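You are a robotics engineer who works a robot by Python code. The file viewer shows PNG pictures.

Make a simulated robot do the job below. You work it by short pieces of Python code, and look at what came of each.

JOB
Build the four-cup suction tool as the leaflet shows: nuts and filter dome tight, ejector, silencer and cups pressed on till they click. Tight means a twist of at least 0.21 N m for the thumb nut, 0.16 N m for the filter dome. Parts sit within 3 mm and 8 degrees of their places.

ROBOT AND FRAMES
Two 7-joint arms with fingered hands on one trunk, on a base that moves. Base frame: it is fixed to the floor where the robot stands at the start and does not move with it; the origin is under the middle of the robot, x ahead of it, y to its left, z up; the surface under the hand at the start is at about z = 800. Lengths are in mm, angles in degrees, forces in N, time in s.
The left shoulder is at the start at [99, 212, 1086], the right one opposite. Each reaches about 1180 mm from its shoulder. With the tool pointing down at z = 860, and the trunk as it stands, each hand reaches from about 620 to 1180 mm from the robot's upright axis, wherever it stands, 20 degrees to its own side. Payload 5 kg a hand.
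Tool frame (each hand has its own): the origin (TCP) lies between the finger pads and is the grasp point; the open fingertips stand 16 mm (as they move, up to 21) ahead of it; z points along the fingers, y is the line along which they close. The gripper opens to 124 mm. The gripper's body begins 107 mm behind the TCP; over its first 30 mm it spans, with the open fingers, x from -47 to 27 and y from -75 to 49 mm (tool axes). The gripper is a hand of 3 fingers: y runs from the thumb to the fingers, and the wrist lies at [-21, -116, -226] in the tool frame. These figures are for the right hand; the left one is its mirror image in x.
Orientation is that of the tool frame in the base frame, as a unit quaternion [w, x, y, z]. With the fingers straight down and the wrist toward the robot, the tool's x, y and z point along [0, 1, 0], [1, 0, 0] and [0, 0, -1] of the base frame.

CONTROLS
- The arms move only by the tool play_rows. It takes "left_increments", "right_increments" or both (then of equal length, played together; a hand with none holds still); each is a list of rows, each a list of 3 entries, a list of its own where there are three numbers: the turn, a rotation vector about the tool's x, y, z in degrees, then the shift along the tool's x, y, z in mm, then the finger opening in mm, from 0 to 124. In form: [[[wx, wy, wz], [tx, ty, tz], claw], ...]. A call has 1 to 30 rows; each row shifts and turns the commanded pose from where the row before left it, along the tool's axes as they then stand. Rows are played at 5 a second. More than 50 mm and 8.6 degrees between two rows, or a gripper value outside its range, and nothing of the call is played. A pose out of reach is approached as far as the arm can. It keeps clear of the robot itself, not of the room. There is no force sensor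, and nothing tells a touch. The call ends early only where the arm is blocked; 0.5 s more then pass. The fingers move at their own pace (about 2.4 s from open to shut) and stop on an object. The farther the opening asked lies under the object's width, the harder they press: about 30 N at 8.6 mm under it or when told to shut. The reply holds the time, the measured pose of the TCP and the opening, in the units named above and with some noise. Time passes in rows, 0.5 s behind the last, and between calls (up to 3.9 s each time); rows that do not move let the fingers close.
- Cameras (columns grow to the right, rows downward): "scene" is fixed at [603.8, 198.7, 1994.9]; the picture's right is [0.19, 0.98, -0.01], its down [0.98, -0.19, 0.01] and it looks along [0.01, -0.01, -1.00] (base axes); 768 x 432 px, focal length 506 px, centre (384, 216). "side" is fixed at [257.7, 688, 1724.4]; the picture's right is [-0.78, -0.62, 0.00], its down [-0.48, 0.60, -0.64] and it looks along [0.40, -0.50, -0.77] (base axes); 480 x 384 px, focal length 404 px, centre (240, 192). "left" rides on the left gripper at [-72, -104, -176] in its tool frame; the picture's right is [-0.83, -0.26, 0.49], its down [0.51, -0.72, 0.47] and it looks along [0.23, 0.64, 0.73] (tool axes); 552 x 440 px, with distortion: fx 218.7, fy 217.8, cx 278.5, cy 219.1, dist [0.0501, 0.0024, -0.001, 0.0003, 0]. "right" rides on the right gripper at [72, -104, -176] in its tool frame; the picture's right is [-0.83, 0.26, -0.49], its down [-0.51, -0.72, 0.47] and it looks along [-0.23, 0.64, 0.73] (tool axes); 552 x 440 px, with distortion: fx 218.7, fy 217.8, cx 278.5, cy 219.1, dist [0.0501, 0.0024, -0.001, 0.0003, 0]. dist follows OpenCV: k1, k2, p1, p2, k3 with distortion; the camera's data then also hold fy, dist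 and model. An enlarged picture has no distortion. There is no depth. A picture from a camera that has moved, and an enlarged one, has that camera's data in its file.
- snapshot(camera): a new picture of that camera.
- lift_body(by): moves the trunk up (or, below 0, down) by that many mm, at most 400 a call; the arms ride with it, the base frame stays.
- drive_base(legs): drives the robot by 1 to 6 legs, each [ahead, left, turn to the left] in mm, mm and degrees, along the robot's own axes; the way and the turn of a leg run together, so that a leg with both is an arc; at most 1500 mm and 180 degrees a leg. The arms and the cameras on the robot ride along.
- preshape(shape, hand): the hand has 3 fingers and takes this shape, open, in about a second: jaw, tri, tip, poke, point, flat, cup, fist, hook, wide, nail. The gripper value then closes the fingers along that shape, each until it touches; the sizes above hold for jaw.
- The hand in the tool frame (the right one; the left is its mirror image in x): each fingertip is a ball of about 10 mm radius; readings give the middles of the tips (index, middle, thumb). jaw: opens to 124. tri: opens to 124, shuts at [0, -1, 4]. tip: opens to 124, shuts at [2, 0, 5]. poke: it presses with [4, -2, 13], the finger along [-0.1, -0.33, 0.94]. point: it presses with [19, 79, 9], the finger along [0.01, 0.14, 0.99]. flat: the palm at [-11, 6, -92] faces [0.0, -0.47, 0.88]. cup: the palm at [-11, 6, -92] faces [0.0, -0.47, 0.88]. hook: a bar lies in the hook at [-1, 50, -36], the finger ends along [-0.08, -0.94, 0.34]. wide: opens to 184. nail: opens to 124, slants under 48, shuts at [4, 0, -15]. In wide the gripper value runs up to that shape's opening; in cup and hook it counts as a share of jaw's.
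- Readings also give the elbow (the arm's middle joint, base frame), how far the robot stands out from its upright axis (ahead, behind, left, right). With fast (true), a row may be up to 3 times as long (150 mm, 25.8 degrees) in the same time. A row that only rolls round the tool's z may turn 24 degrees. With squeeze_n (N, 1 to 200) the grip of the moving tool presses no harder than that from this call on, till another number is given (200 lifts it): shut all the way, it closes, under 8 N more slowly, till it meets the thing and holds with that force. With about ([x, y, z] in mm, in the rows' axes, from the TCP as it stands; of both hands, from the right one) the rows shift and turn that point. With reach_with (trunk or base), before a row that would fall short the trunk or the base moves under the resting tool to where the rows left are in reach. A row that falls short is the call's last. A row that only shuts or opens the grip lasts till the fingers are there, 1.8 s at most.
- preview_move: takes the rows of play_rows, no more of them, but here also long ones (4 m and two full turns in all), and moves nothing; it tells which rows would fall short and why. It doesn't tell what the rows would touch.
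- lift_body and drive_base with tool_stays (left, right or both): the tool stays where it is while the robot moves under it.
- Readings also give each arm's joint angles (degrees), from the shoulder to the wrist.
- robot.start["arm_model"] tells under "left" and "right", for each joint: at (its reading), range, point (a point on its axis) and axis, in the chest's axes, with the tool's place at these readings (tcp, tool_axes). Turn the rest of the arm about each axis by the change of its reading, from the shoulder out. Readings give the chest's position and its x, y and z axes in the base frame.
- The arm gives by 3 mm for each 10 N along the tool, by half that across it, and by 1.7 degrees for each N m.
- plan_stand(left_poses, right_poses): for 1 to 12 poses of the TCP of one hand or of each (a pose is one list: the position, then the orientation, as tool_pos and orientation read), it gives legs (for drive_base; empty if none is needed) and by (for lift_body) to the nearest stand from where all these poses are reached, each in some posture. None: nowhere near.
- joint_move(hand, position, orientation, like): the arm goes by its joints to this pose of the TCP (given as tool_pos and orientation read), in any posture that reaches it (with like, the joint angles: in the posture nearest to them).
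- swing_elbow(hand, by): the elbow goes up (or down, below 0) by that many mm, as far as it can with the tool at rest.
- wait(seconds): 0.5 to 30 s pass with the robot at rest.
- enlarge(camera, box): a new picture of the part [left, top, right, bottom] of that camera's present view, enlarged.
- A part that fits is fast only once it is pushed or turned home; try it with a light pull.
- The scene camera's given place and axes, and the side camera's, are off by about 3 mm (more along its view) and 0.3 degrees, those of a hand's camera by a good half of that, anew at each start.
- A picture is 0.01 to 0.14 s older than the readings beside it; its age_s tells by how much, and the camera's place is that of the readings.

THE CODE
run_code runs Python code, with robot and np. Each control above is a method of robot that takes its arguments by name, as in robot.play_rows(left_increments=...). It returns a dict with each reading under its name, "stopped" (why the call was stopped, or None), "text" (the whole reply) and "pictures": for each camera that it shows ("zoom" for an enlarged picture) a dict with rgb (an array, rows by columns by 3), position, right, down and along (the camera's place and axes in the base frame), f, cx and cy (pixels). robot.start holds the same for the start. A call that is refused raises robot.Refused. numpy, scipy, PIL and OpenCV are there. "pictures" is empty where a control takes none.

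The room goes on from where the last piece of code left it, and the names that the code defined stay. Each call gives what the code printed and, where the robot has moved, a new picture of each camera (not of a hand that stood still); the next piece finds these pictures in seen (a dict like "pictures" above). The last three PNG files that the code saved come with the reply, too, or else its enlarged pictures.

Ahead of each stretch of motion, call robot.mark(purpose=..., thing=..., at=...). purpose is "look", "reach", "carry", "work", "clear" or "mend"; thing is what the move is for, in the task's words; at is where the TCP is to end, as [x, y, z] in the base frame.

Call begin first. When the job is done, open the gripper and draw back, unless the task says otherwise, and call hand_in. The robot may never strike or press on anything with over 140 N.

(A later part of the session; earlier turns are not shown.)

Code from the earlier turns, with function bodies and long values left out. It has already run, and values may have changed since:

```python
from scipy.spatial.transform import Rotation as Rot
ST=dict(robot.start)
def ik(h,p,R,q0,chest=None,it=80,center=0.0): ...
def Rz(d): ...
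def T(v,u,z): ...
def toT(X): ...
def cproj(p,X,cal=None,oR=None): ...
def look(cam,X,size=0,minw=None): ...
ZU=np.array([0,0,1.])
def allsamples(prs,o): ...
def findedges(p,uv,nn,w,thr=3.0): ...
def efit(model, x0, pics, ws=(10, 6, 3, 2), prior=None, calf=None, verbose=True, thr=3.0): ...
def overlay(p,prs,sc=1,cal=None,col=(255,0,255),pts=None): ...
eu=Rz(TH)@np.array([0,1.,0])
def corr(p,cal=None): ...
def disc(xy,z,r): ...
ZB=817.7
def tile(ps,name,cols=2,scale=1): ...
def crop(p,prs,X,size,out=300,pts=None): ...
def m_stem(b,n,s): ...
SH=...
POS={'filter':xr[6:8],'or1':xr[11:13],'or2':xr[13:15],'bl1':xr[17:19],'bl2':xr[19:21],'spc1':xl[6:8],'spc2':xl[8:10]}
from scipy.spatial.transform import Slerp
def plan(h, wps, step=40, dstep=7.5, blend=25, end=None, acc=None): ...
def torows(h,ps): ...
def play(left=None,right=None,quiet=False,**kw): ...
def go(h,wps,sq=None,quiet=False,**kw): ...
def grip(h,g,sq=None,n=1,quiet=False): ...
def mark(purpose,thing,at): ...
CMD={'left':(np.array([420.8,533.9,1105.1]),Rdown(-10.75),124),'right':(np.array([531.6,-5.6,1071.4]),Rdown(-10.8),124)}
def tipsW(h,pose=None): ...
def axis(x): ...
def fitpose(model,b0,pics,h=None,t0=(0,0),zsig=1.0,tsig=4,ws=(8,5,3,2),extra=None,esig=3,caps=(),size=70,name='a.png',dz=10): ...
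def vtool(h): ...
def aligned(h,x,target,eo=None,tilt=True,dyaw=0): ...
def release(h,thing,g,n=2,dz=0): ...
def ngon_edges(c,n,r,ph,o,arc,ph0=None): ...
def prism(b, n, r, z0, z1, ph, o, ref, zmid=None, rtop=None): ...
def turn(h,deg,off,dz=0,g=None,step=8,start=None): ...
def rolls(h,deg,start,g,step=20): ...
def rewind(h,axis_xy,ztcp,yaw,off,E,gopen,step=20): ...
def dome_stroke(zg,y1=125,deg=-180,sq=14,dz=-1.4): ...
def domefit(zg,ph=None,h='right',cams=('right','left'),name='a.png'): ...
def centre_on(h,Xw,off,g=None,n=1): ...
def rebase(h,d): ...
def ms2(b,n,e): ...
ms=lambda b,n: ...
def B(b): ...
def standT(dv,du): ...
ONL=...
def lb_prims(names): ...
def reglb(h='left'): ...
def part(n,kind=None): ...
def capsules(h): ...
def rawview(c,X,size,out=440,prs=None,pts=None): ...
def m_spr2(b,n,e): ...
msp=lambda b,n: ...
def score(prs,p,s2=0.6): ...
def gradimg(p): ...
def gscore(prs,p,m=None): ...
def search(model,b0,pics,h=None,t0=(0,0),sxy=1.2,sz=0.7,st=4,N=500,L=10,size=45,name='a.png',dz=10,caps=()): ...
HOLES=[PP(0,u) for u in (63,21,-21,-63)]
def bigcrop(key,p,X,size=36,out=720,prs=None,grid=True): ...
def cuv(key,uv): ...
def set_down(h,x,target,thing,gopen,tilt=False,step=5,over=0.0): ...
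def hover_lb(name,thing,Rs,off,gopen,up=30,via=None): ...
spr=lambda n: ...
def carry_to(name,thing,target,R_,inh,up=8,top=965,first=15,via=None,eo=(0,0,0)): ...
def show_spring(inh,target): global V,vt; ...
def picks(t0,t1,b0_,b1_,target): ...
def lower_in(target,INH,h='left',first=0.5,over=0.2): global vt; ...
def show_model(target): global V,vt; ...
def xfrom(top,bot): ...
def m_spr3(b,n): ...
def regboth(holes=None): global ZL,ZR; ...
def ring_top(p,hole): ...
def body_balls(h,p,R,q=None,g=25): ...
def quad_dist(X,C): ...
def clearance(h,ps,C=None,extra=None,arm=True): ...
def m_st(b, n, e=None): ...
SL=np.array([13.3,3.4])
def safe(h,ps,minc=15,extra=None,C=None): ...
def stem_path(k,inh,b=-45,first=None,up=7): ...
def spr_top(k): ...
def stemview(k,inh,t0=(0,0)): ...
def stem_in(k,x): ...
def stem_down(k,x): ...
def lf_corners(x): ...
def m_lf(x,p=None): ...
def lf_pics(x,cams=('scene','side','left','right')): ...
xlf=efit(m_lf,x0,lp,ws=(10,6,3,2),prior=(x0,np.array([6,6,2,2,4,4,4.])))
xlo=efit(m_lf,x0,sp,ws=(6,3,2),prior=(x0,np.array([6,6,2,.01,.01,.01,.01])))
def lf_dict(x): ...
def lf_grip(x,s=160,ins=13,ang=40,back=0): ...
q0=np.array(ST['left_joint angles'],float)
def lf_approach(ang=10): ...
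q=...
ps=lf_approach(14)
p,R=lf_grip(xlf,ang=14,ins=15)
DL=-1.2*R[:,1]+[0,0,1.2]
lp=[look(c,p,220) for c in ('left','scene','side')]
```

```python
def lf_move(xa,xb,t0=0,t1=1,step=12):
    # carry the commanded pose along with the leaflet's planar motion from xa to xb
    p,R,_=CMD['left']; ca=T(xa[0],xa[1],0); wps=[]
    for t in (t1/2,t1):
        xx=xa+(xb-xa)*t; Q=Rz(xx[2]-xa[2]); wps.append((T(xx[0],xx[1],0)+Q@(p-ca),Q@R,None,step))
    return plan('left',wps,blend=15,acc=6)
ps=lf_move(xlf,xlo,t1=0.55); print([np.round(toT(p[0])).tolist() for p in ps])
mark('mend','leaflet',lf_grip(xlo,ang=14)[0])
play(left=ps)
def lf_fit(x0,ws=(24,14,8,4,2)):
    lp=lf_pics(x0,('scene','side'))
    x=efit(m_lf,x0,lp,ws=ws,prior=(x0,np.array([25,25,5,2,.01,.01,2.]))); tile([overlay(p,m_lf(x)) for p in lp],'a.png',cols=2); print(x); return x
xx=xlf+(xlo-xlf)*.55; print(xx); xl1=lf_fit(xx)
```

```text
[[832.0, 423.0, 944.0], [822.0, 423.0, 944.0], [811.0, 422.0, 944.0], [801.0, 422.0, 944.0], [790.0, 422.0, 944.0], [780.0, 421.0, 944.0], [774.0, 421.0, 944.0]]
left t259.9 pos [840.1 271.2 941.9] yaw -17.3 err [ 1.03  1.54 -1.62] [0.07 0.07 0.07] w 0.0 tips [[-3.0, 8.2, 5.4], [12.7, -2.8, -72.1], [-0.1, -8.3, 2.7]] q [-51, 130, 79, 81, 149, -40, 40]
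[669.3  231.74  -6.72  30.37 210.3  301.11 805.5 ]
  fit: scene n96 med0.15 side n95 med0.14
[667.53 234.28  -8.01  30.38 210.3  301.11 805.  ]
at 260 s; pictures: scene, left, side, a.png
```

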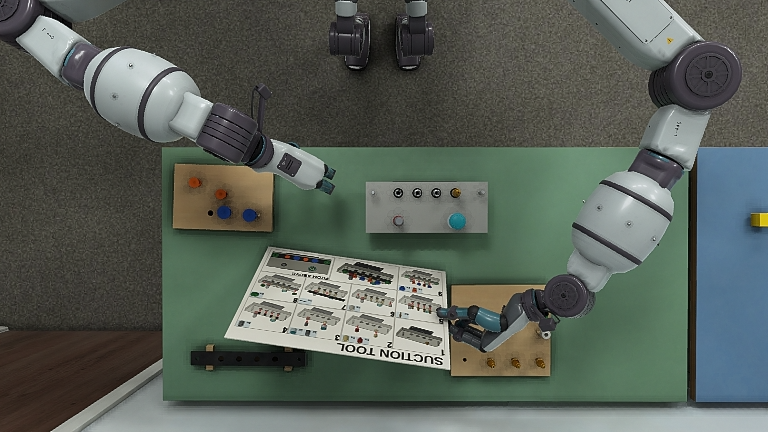

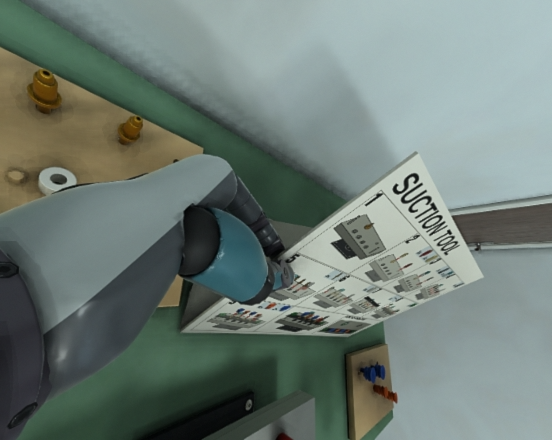

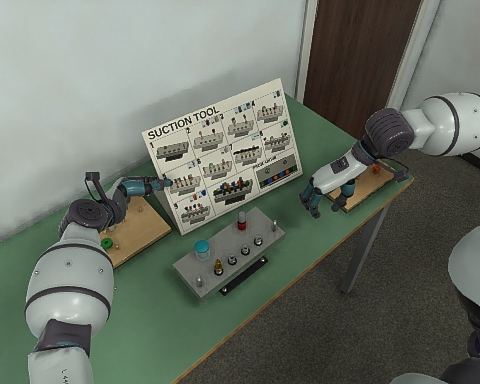

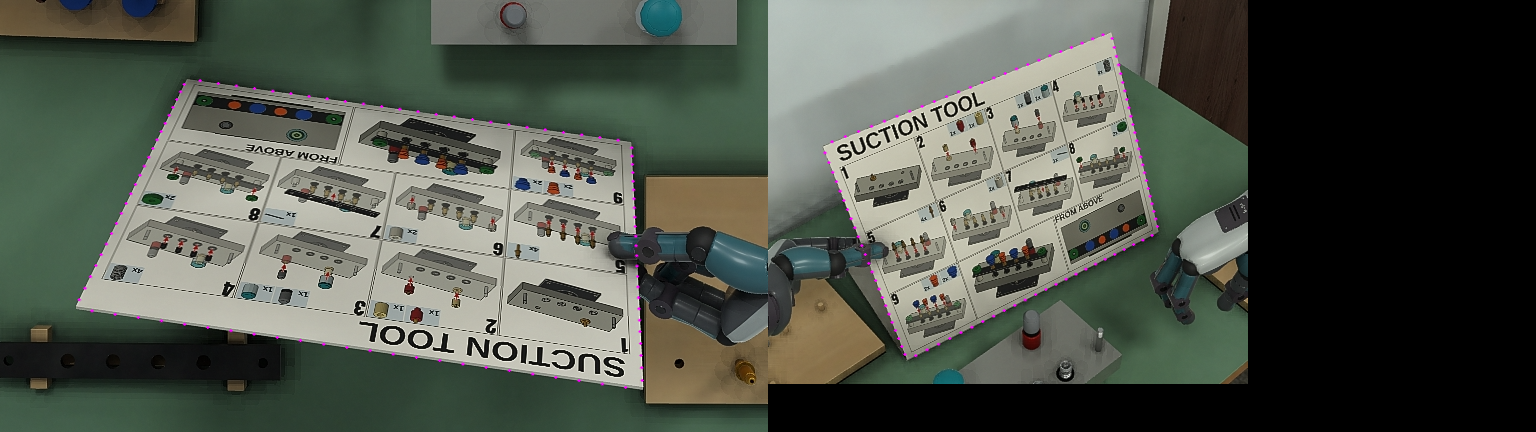

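```python
play(left=lf_move(xl1,xlo))
xl2=lf_fit(xlo); print(xl2-xlo)
```

```text
left t261.5 pos [782.8 274.6 941.1] yaw -8.7 err [ 1.56 -0.23 -2.42] [-0.27 -0.1   0.33] w 0.1 tips [[-3.0, 8.2, 5.4], [12.7, -2.8, -72.1], [-0.9, -7.8, 3.6]] q [-43, 122, 69, 99, 140, -24, 55]
  fit: scene n95 med0.15 side n88 med0.29
[634.05 217.5   -1.    30.36 210.3  301.11 805.3 ]
[-4.67  2.72 -1.56 -0.01  0.   -0.   -0.2 ]
at 262 s; pictures: scene, left, side, a.png
```

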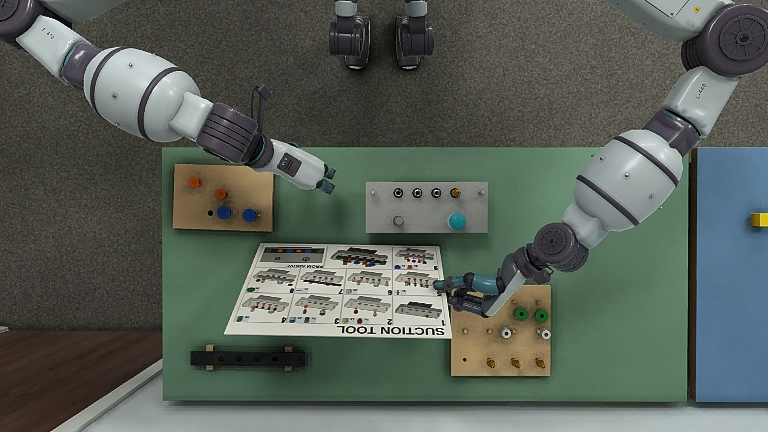

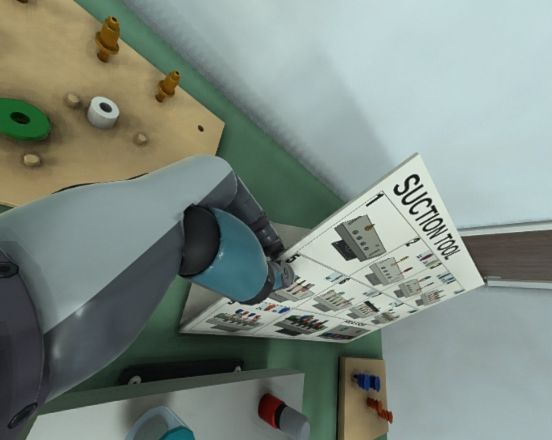

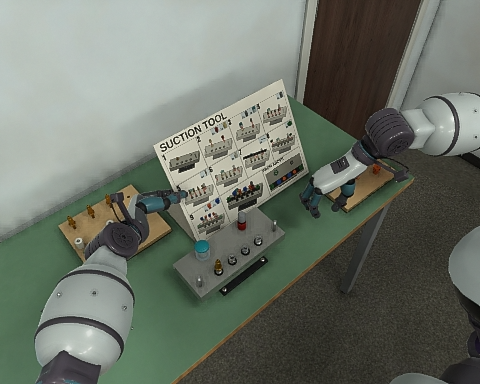

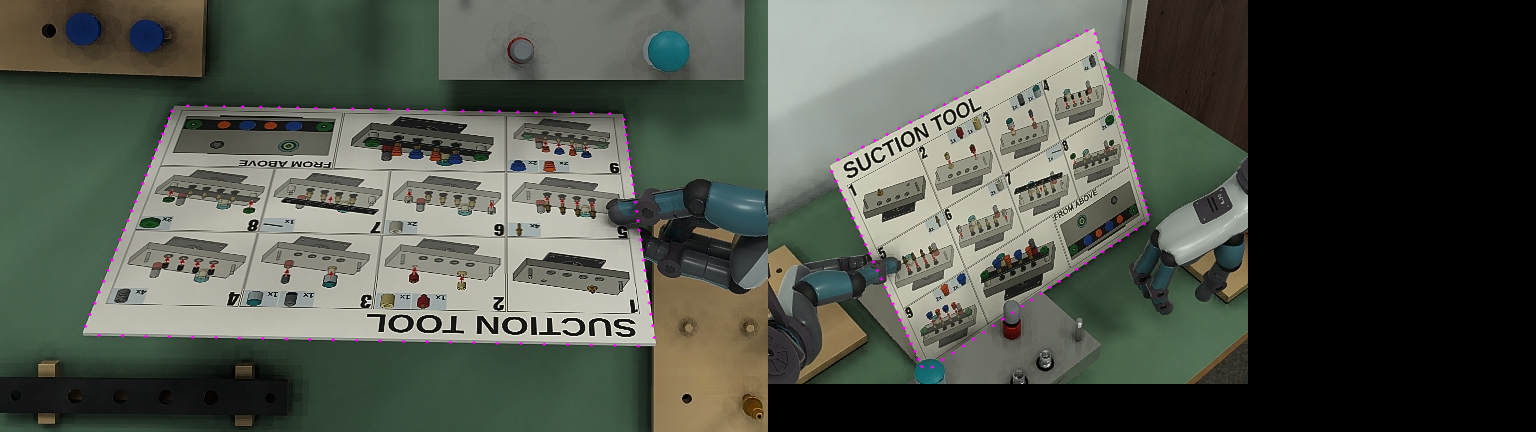

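```python
LF=lf_dict(xl2)
off_s=np.array([-2.8,-1.7,41.5]); Rs=B(-35)
goal=np.r_[POS['stem3'],ZB]-Rs@off_s
c=CMD['left'][0].copy(); sl=Slerp([0,1],Rot.from_matrix([CMD['left'][1],Rs]))
save=CMD['left']; CMD['left']=(save[0],save[1],28)
ps=plan('left',[(c+45*eu,None,28,16),(T(790,535,960),sl(.45).as_matrix(),28),(np.r_[goal[:2],935]+T(-8,3,0),Rs,23),(goal+[0,0,28],None,23,20)],blend=35)
print([np.round(toT(p[0])).tolist() for p in ps]); print(clearance('left',ps[3:])); 
CMD['left']=ps[2]; print(clearance('left',ps[3:])); CMD['left']=save
print(robot.preview_move(left_increments=torows('left',ps))['text'][:200])
print([round(min(c_[2]-r for c_,r in body_balls('left',p,R,None,g_))) for p,R,g_ in ps])
```

```text
[[717.0, 429.0, 944.0], [717.0, 444.0, 944.0], [720.0, 459.0, 944.0], [727.0, 470.0, 946.0], [739.0, 483.0, 949.0], [751.0, 496.0, 951.0], [764.0, 509.0, 954.0], [777.0, 520.0, 956.0], [792.0, 529.0, 957.0], [805.0, 535.0, 956.0], [819.0, 538.0, 953.0], [834.0, 540.0, 950.0], [849.0, 541.0, 946.0], [864.0, 543.0, 943.0], [879.0, 544.0, 939.0], [889.0, 545.0, 933.0], [898.0, 545.0, 920.0], [902.0, 544.0, 901.0], [904.0, 543.0, 887.0]]
(np.float64(13.4), 0, 2)
(np.float64(28.5), 0, 2)
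every row is in reach
left fingertips at the last pose, as now bent (base frame): [[994.0, 358.0, 880.0], [996.0, 377.0, 956.0], [983.0, 372.0, 882.0]]
[902, 902, 903, 906, 912, 919, 924, 928, 929, 930, 929, 927, 925, 923, 921, 917, 904, 885, 871]
at 262 s; pictures: scene, side
```

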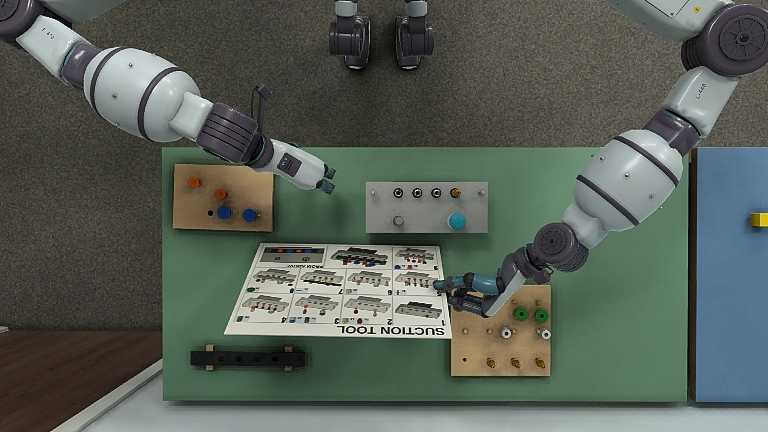

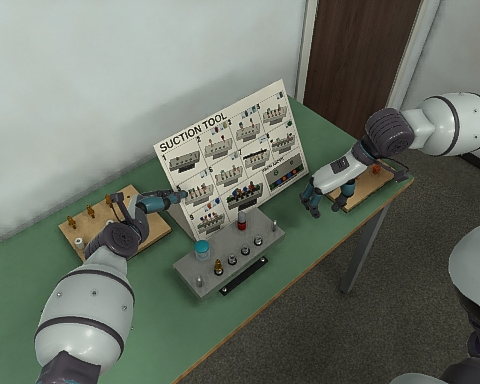

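```python
mark('clear','leaflet',c+45*eu); grip('left',28,quiet=True)
mark('reach','stem',goal); play(left=ps)
def at_hover():
    g=reglb(); vt=vtool('left'); print('vt-cmd',vt[0]-CMD['left'][0],'rot',np.degrees(Rot.from_matrix(vt[1]@CMD['left'][1].T).as_rotvec())); rebase('left',vt[0]-CMD['left'][0]); return vt
def showpart(name,vt,dz=30,size=80):
    b0=np.r_[POS[name],ZB]; pics=[look(c,b0+[0,0,dz],60) for c in ('left','scene','side')]
    tile([crop(p,part(name),b0+[0,0,dz],size,450,pts=tipsW('left',vt)) for p in pics],'a.png',cols=3); return pics
vt=at_hover(); showpart('stem3',vt)
lp=lf_pics(xl2,('scene',)); xl3=efit(m_lf,xl2,lp,ws=(8,4,2),prior=(xl2,np.array([25,25,5,.01,.01,.01,.01]))); print(xl3-xlo)
```

```text
left t267.3 pos [990.1 367.9 883.8] yaw -45.6 err [ 1.09  2.1  -3.4 ] [-0.19  0.17  0.11] w 21.1 tips [[-2.1, 21.2, 6.0], [12.5, -3.2, -57.7], [-0.3, -23.0, 3.9]] q [-44, 144, 72, 58, 115, -49, -19]
  fit: left n170 med0.38 left n784 med0.21
 adj [ 1.06 -2.18  1.01  0.06  0.13  0.02]
vt-cmd [-0.12  0.9  -1.58] rot [-0.1  -0.17  0.22]
  fit: scene n96 med0.16
[-4.69  2.56 -1.5  -0.01  0.    0.   -0.2 ]
at 267 s; pictures: scene, left, side, a.png
```

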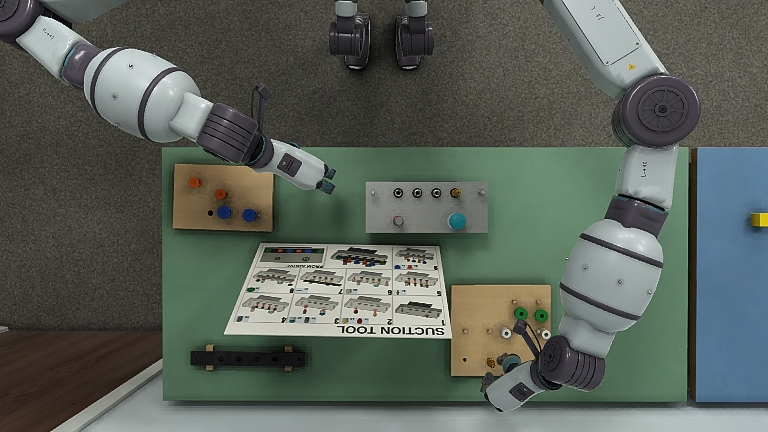

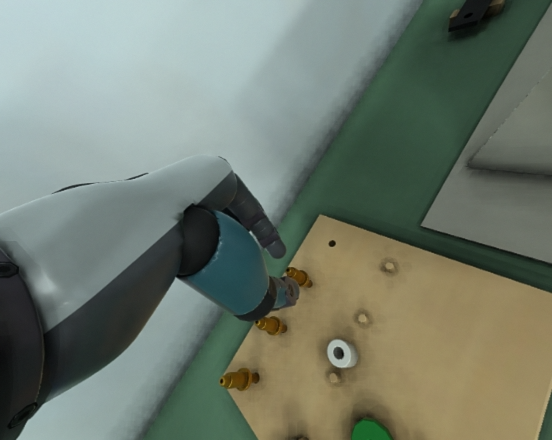

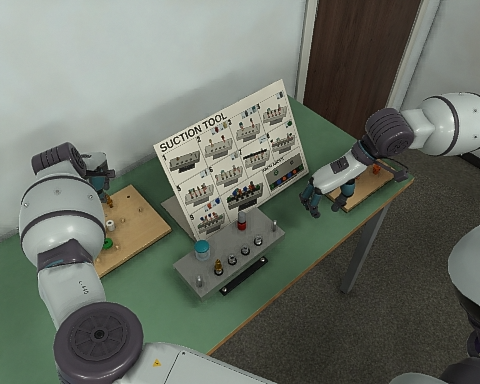

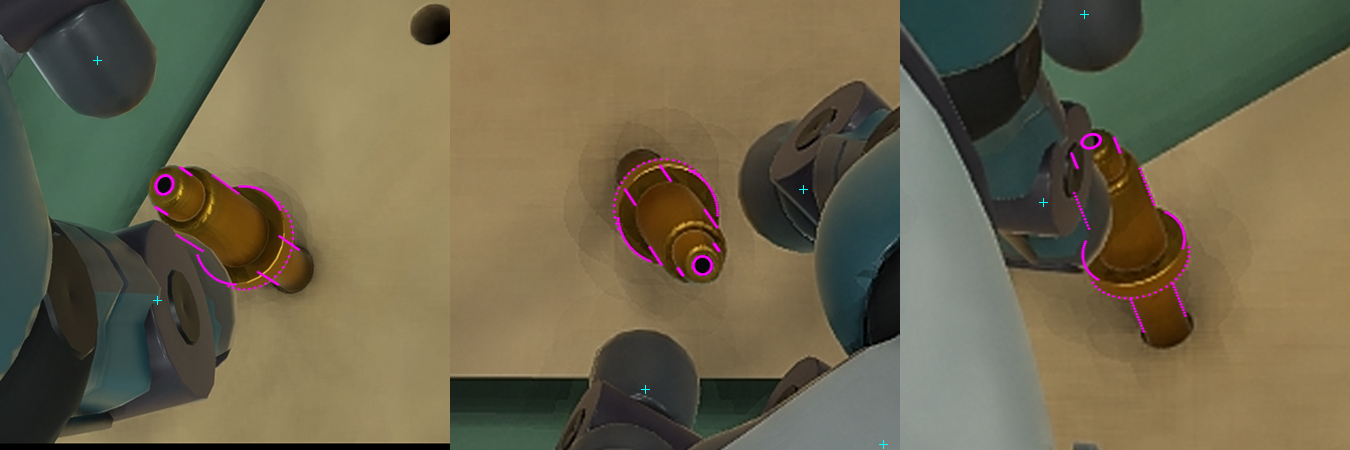

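```python
def pick_stem(name,k):
    go('left',[(goal+[0,0,4],None,None,14),(goal,None,None,4)],quiet=True)
    grip('left',0,sq=8); 
    w=ST['left_width']; assert 2<w<9,w
    ONL.remove(name); inh=np.array([-2.9,-2.1,54.8])
    c=CMD['left'][0].copy(); ct=toT(c); R_=B(-45); tp=(HOLES[k]+spr_top(k))/2+[0,0,10+7]-R_@inh
    ps=plan('left',[(c+[0,0,17],None,None,5),(T(ct[0]-4,ct[1],950),None,None),(T(690,max(550,(ct[1]+470)/2),985),B(-42),None),(np.r_[tp[:2],990]+T(0,14,0),R_,None),(tp+[0,0,10],None,None,18),(tp,None,None,6)],blend=40)
    print([np.round(toT(p[0])).astype(int).tolist() for p in ps]); safe('left',ps); return ps,tp,inh
ps,tp,inh=pick_stem('stem3',1)
```

```text
left t269.8 pos [989.7 364.5 857.3] yaw -45.6 err [ 0.69 -1.3  -1.9 ] [-0.26  0.02  0.11] w 8.3 tips [[-3.6, 11.8, 4.6], [13.4, -5.4, -63.7], [-0.3, -14.8, 2.8]] q [-45, 144, 72, 58, 114, -47, -19]
[[904, 543, 864], [904, 543, 869], [904, 543, 874], [904, 543, 883], [902, 543, 912], [887, 543, 947], [850, 545, 958], [810, 546, 965], [771, 547, 971], [732, 549, 978], [693, 544, 983], [657, 527, 986], [625, 504, 987], [592, 481, 988], [560, 458, 989], [530, 437, 990], [519, 424, 980], [519, 416, 965], [519, 415, 958], [519, 415, 952]]
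  n 20 clear (np.float64(73.3), 9, 9) | every row is in reach left fingertips at the last pose, as now bent (base frame): [[592.0, 299.0, 946.0], [596
at 270 s; pictures: scene, left, side
```

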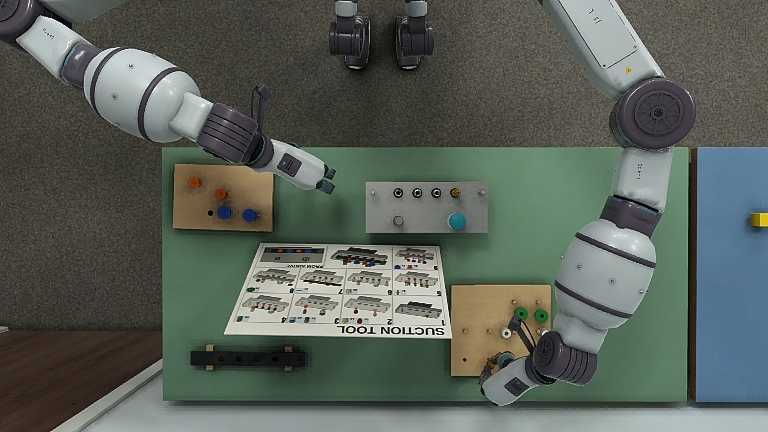

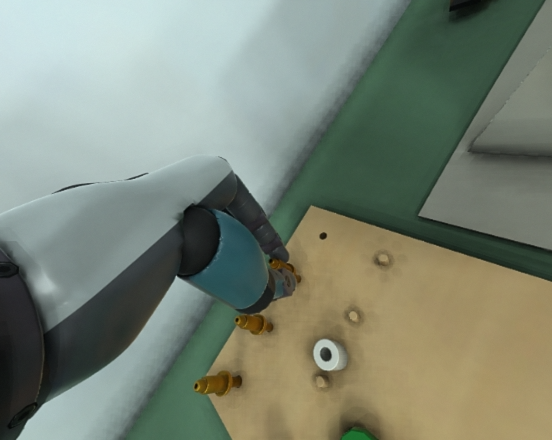

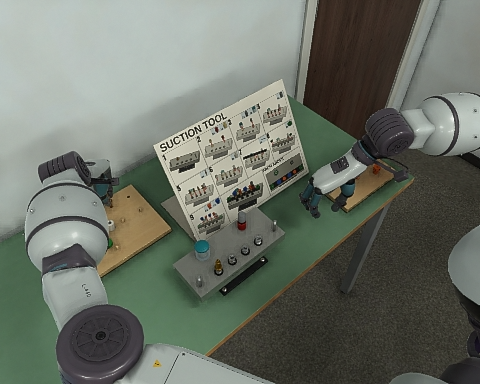

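```python
mark('carry','stem',HOLES[1]+[0,0,42]); play(left=ps)
x,vt,pics=stemview(1,inh)
tile([crop(p,disc(spr_top(1),890,6.45)+disc(spr_top(1),890,5.15),HOLES[1]+[0,0,18],50,400) for p in pics],'b.png',cols=3)
```

```text
left t274.3 pos [587.8 310.  952.4] yaw -55.7 err [ 1.07 -1.21  0.6 ] [-0.03  0.11 -0.  ] w 8.3 tips [[-3.6, 11.8, 4.6], [13.6, -2.1, -70.6], [-0.3, -14.8, 2.8]] q [-23, 121, 68, 128, 90, -50, 26]
vt-cmd [-0.14 -1.11  0.79]
  fit: left n100 med0.83 right n123 med0.78 side n27 med0.45
stem tip-hole [ 0.69 -0.6  27.78] tilt [0.09 0.15] in tool [-2.26 -2.25 54.8 ]
at 274 s; pictures: scene, left, side, a.png, b.png
```

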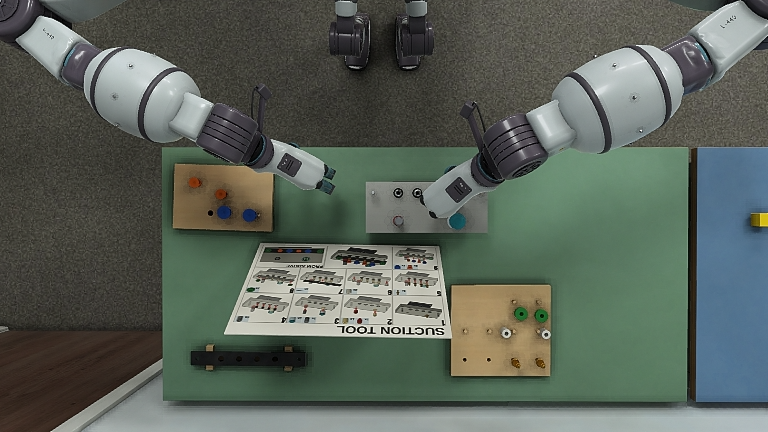

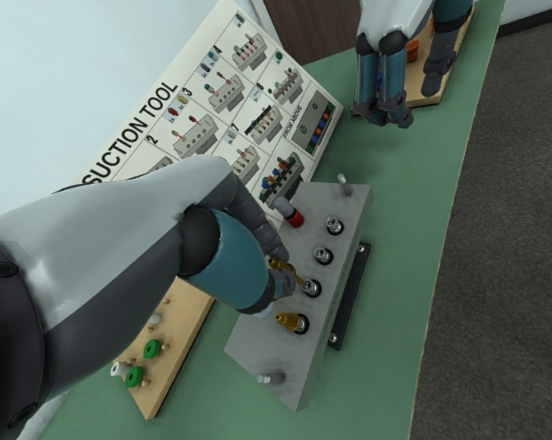

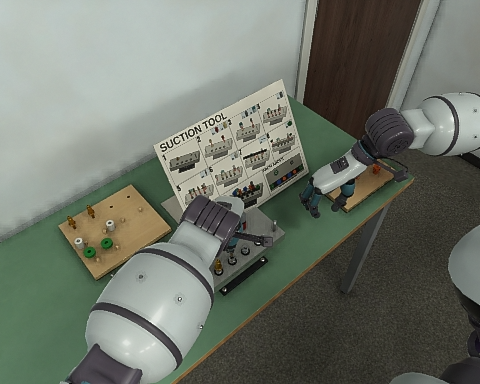

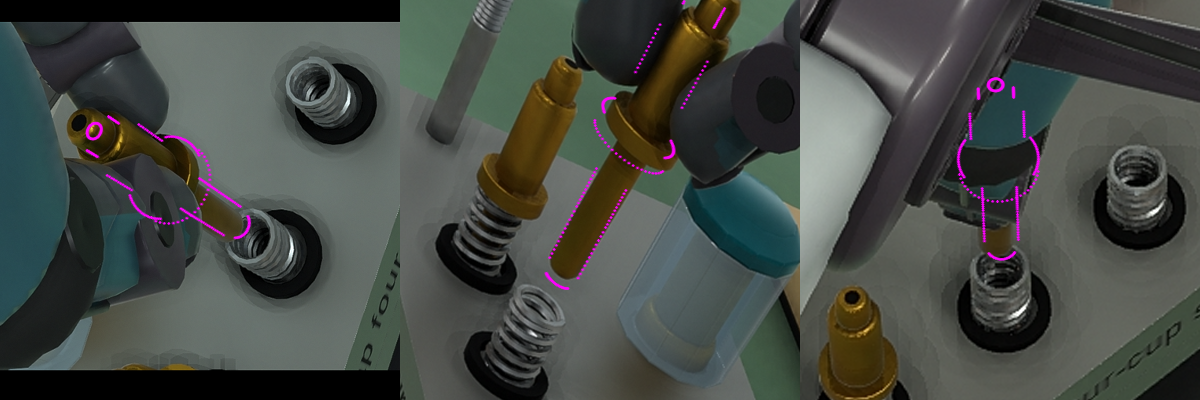

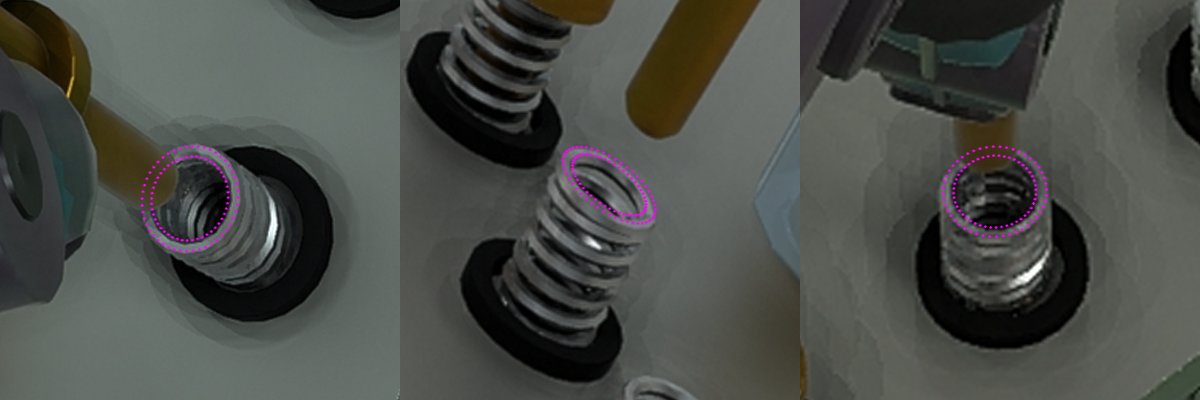

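```python
def escore(prs,p):
    oR=corr(p); X,Tn=allsamples(prs,oR[0]); uv=cproj(p,X); t=cproj(p,X+0.05*Tn)-uv; t/=np.linalg.norm(t,axis=1)[:,None]
    e,ok=findedges(p,uv,np.stack([t[:,1],-t[:,0]],1),2); m=p['mask'](e,X) if 'mask' in p else np.ones(len(X),bool)
    return np.where(ok,np.exp(-np.sum((e-uv)**2,1)/0.8),0)[m].sum()
def multifit(model,b0,pics,h,starts,t0=(0,0),size=90,dz=20,name='a.png',ws=(10,6,3,2),**kw):
    import io,contextlib
    res=[]
    for d in starts:
        with contextlib.redirect_stdout(io.StringIO()): x=fitpose(model,b0+np.array(d,float),pics,h=h,t0=t0,name=None,ws=ws,**kw)
        res.append((sum(escore(model(x[:3],axis(x)),p) for p in pics),x))
    res.sort(key=lambda a:-a[0]); print('  scores',[round(a[0]) for a in res]); x=res[0][1]
    if name: tile([crop(p,model(x[:3],axis(x)),x[:3]+dz*ZU,size,400) for p in pics],name,cols=len(pics))
    return x
def stemview(k,inh,t0=(0,0),zs=(-2,0,2,4)):
    vt=regboth(); b0=vt[0]+vt[1]@inh
    pics=[look(c,b0+[0,0,20],70) for c in ('left','right','side')]
    x=multifit(m_st,b0,pics,'left',[(0,0,z) for z in zs],t0=t0,zsig=2); print('stem tip-hole',x[:3]-HOLES[k],'tilt',x[3:],'in tool',vt[1].T@(x[:3]-vt[0]))
    return x,vt,pics
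x,vt,pics=stemview(1,inh)
```

```text
vt-cmd [-0.15 -1.08  0.79]
  scores [294, 164, 158, 130]
stem tip-hole [ 1.23  0.72 29.26] tilt [2.06 2.3 ] in tool [-1.07 -3.01 53.32]
at 274 s; pictures: a.png
```

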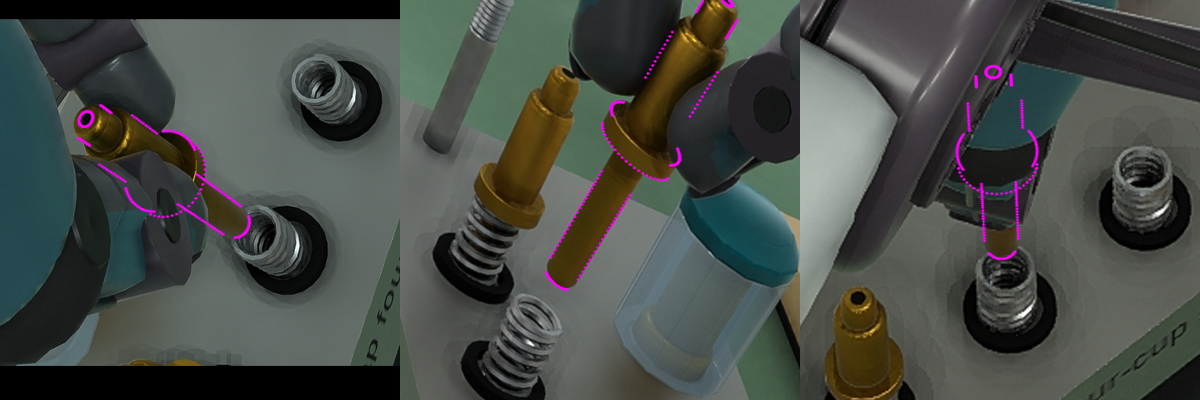

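```python
def stem_in(k,x):
    m=(spr_top(k)+HOLES[k]+[0,0,20])/2
    p0,R1=aligned('left',x,m+[0,0,3.5]); p2,_=aligned('left',x,HOLES[k]+0.25*(spr_top(k)-HOLES[k])*[1,1,0]+[0,0,3])
    go('left',[(p0,R1,None,3),(p0-[0,0,5],R1,None,2.2),(p2,R1,None,3.8)],blend=1)
stem_in(1,x)
inh=vt[1].T@(x[:3]-vt[0]); x,vt,pics=stemview(1,inh,zs=(0,1.5))
```

```text
left t277.3 pos [584.4 312.6 924.5] yaw -55.8 err [ 0.92  0.1  -1.12] [-0.01  0.1  -0.11] w 7.3 tips [[-3.6, 11.8, 4.6], [13.6, -2.1, -70.6], [-0.8, -14.8, 4.5]] q [-25, 119, 66, 130, 82, -46, 29]
vt-cmd [-0.36 -1.56  0.78]
  scores [246, 245]
stem tip-hole [-0.02 -1.75  2.76] tilt [-1.46 -0.76] in tool [-1.9 -1.8 53.6]
at 277 s; pictures: scene, left, side, a.png
```

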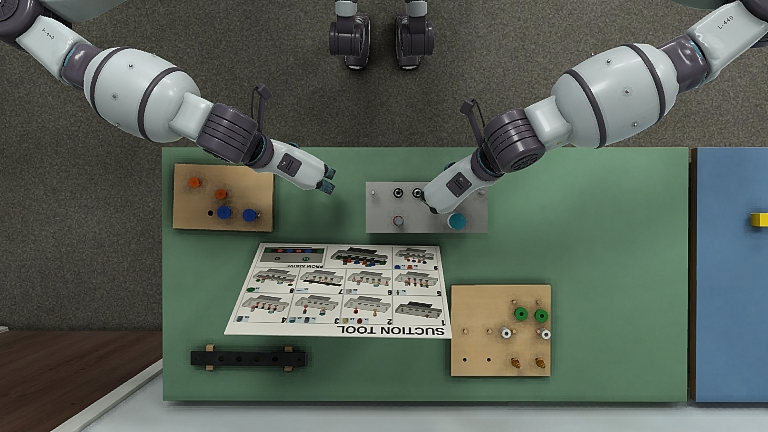

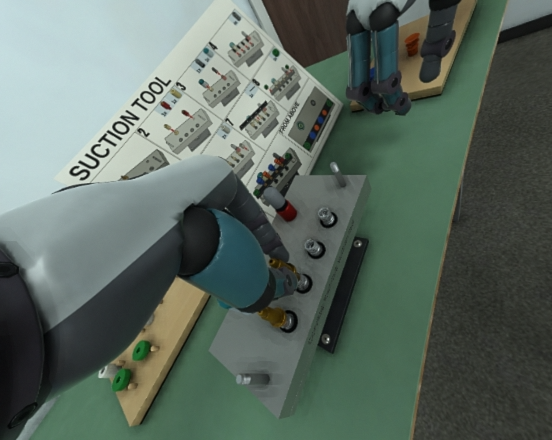

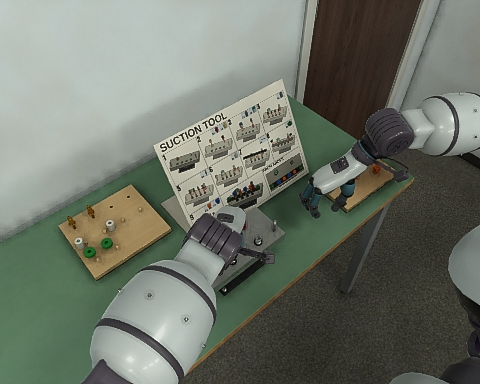

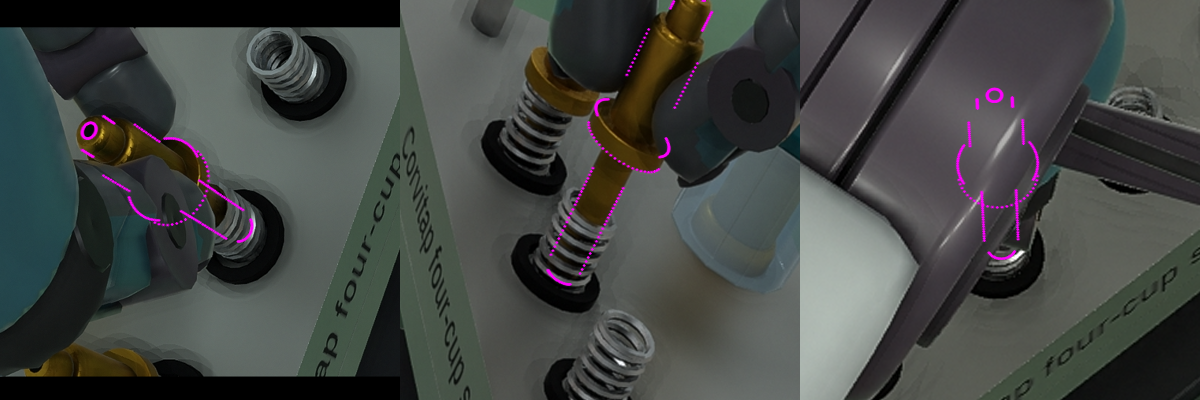

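```python
def m_st_up(b,n,e=None):
    s=SH['stem']; o=b+n*SL[0]
    return [('s',o+n*7,o+n*(s[1]-4),s[0])]+m_stem(o,n,s)[1:]
x2=multifit(m_st_up,x[:3],pics[:2],'left',[(0,0,0),(0,1.7,0)],zsig=2,size=70); print(x2[:3]-HOLES[1],x2[3:])
tile([crop(p,None,HOLES[1]+[0,0,12],45,700) for p in pics[:2]]+[crop(p,m_st(x2[:3],axis(x2))+disc(HOLES[1],870,4.3),HOLES[1]+[0,0,12],45,700) for p in pics[:2]],'b.png',cols=2)
```

```text
scores [207, 207]
[-0.06 -1.71  2.77] [-1.41 -0.73]
at 277 s; pictures: a.png, b.png
```

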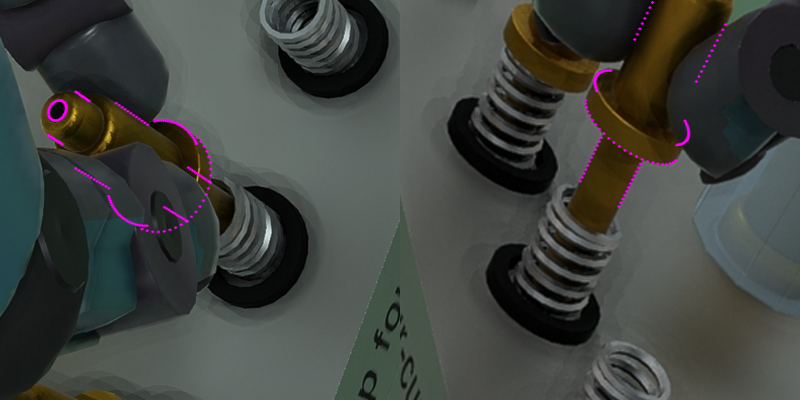

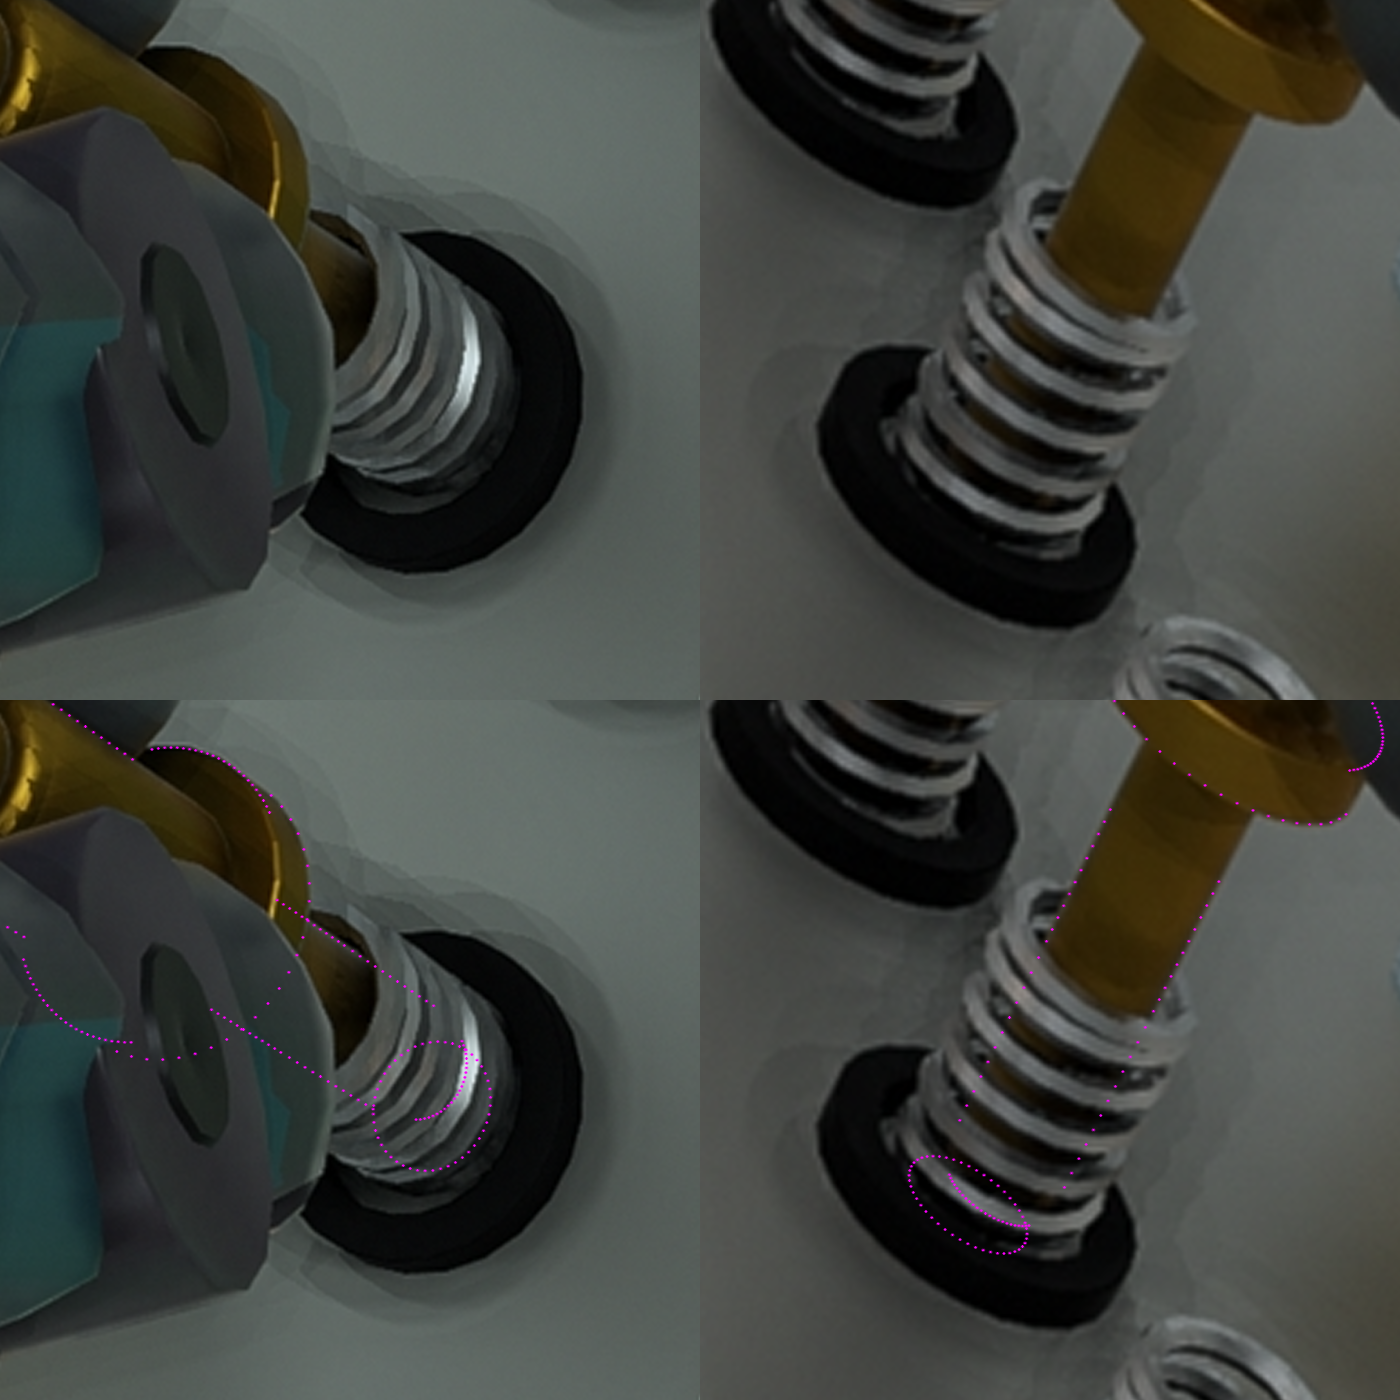

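```python
def stemview(k,inh,t0=(0,0),zs=(-2,0,2,4),model=m_st,cams=('left','right')):
    vt=regboth(); b0=vt[0]+vt[1]@inh
    pics=[look(c,b0+[0,0,20],70) for c in cams]
    x=multifit(model,b0,pics,'left',[(0,0,z) for z in zs],t0=t0,zsig=2); print('stem tip-hole',x[:3]-HOLES[k],'tilt',x[3:],'in tool',vt[1].T@(x[:3]-vt[0]))
    return x,vt,pics
p1,R1=aligned('left',x2,HOLES[1]+[0,0,1.8])
go('left',[(p1,R1,None,1.2)])
inh=vt[1].T@(x2[:3]-vt[0]); x,vt,pics=stemview(1,inh,zs=(0,1),model=m_st_up)
```

```text
left t279.0 pos [585.2 311.9 923.6] yaw -55.8 err [ 0.98 -0.98 -1.07] [-0.04 -0.08 -0.1 ] w 8.0 tips [[-3.6, 11.8, 4.6], [13.6, -2.1, -70.6], [0.0, -14.3, 2.9]] q [-26, 120, 66, 130, 83, -48, 28]
vt-cmd [-0.07 -1.44  0.73]
  scores [210, 210]
stem tip-hole [0.39 0.91 1.96] tilt [0.72 0.35] in tool [-1.36 -2.48 53.38]
at 279 s; pictures: scene, side, a.png
```

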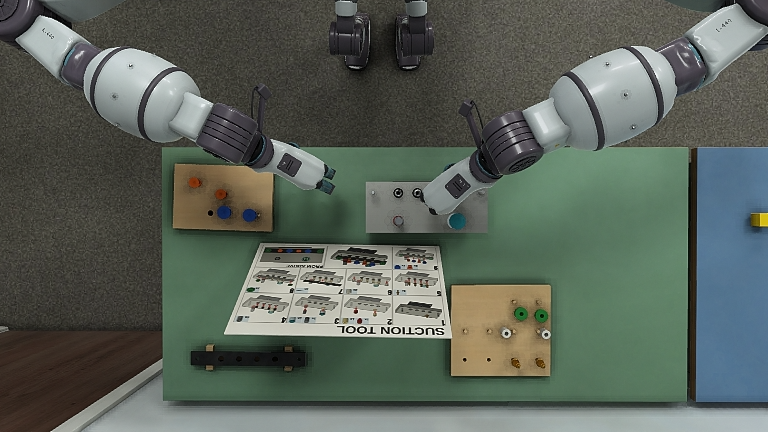

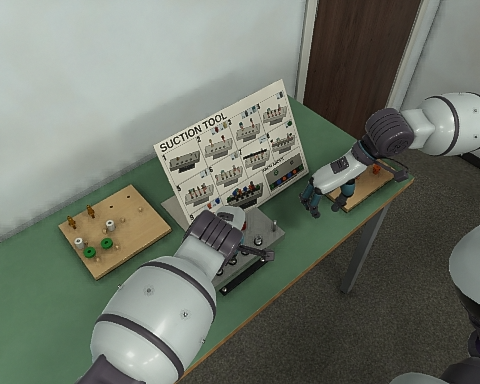

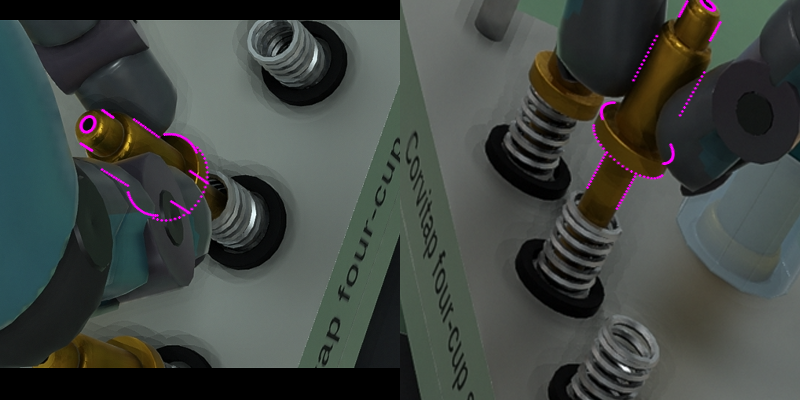

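```python
def stem_down(k,x,f=0.8):
    d=HOLES[k]+[0,0,-13.0]-x[:3]; c=CMD['left'][0].copy(); dxy=d*[1,1,0]*f
    if np.linalg.norm(dxy)<0.2: dxy=dxy*0
    go('left',[(c+dxy+[0,0,-0.6],None,None,1.0),(c+dxy+[0,0,-4.5],None,None,1.5),(c+dxy+[0,0,d[2]],None,None,3.5)],blend=0.2)
stem_down(1,x)
inh=vt[1].T@(x[:3]-vt[0]); x,vt,pics=stemview(1,inh,zs=(0,2,5),model=m_st_up)
```

```text
left t280.9 pos [585.1 310.8 908.4] yaw -55.8 err [ 1.19 -1.35 -1.31] [ 0.    0.17 -0.1 ] w 8.0 tips [[-3.6, 11.8, 4.6], [13.6, -2.1, -70.6], [0.0, -14.3, 2.9]] q [-26, 120, 66, 130, 81, -47, 30]
vt-cmd [-0.39 -1.76  0.85]
  scores [196, 195, 62]
stem tip-hole [ -0.32  -0.05 -12.88] tilt [0.84 0.47] in tool [-1.4  -2.57 53.37]
at 281 s; pictures: scene, left, side, a.png
```

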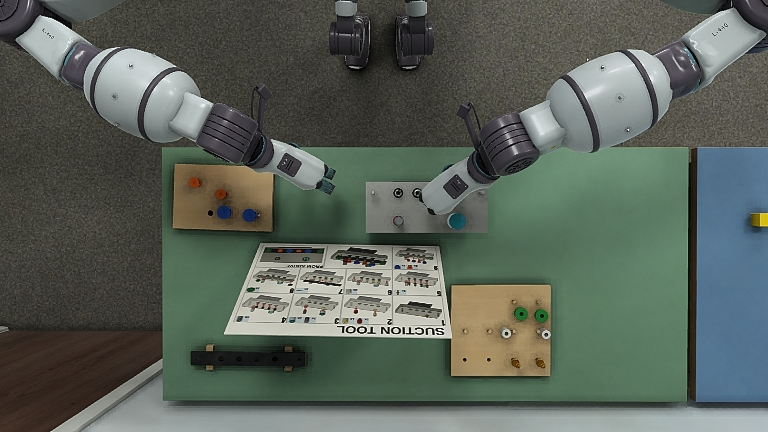

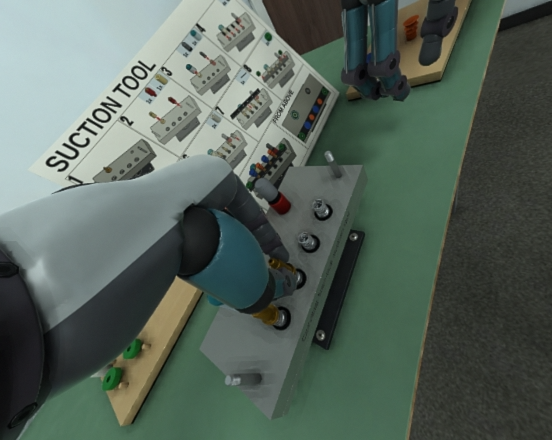

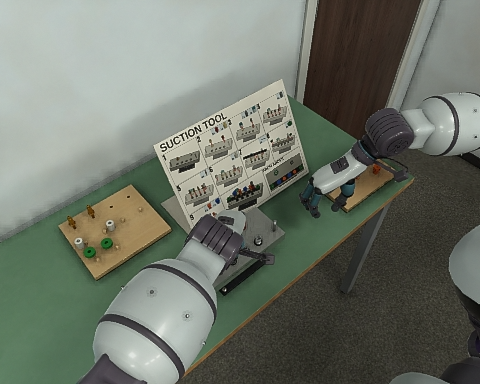

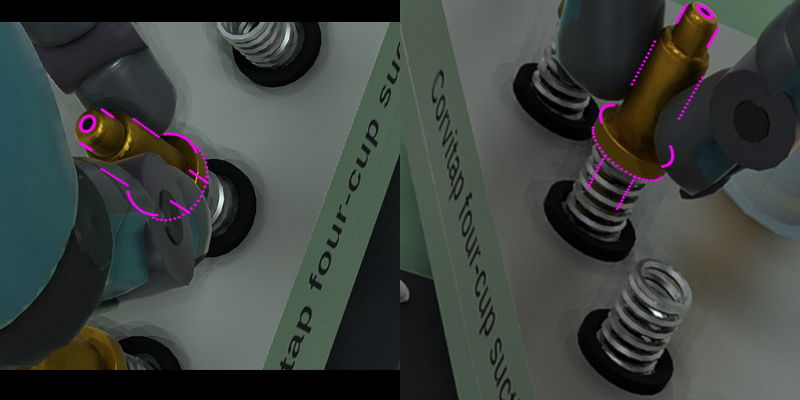

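```python
def hover2(name,thing,Rs,off,gopen,up=28,ztop=962,zlo=935):
    goal=np.r_[POS[name],ZB]-Rs@off; c=CMD['left'][0].copy(); gt=toT(goal)
    sl=Slerp([0,1],Rot.from_matrix([CMD['left'][1],Rs]))
    ps=plan('left',[(np.r_[c[:2],ztop-4],None,None,20),(T(670,max(540,(gt[1]+470)/2),ztop),sl(.5).as_matrix(),gopen),(np.r_[goal[:2],zlo]+T(-8,-2,0),Rs,gopen),(goal+[0,0,up],None,gopen,20)],blend=30)
    safe('left',ps); mark('reach',thing,goal); play(left=ps); return goal,at_hover()
release('left','stem',23)
goal,vt=hover2('stem2','stem',B(-35),off_s,23); showpart('stem2',vt);
```

```text
n 17 clear (np.float64(73.9), 6, 3) | every row is in reach left fingertips at the last pose, as now bent (base frame): [[1014.0, 404.0, 880.0], [10
left t286.6 pos [999.5 420.5 886.3] yaw -45.6 err [ 0.14 -0.35 -0.9 ] [-0.11 -0.04  0.11] w 21.5 tips [[-1.6, 21.8, 5.7], [12.8, -4.2, -57.0], [0.5, -22.0, 4.7]] q [-44, 142, 74, 55, 117, -51, -25]
  fit: left n150 med0.38 left n831 med0.26
 adj [ 0.15 -1.67 -0.55  0.04  0.12  0.06]
vt-cmd [-0.83 -1.54  0.  ] rot [-0.16 -0.17  0.36]
at 287 s; pictures: scene, left, side, a.png
```

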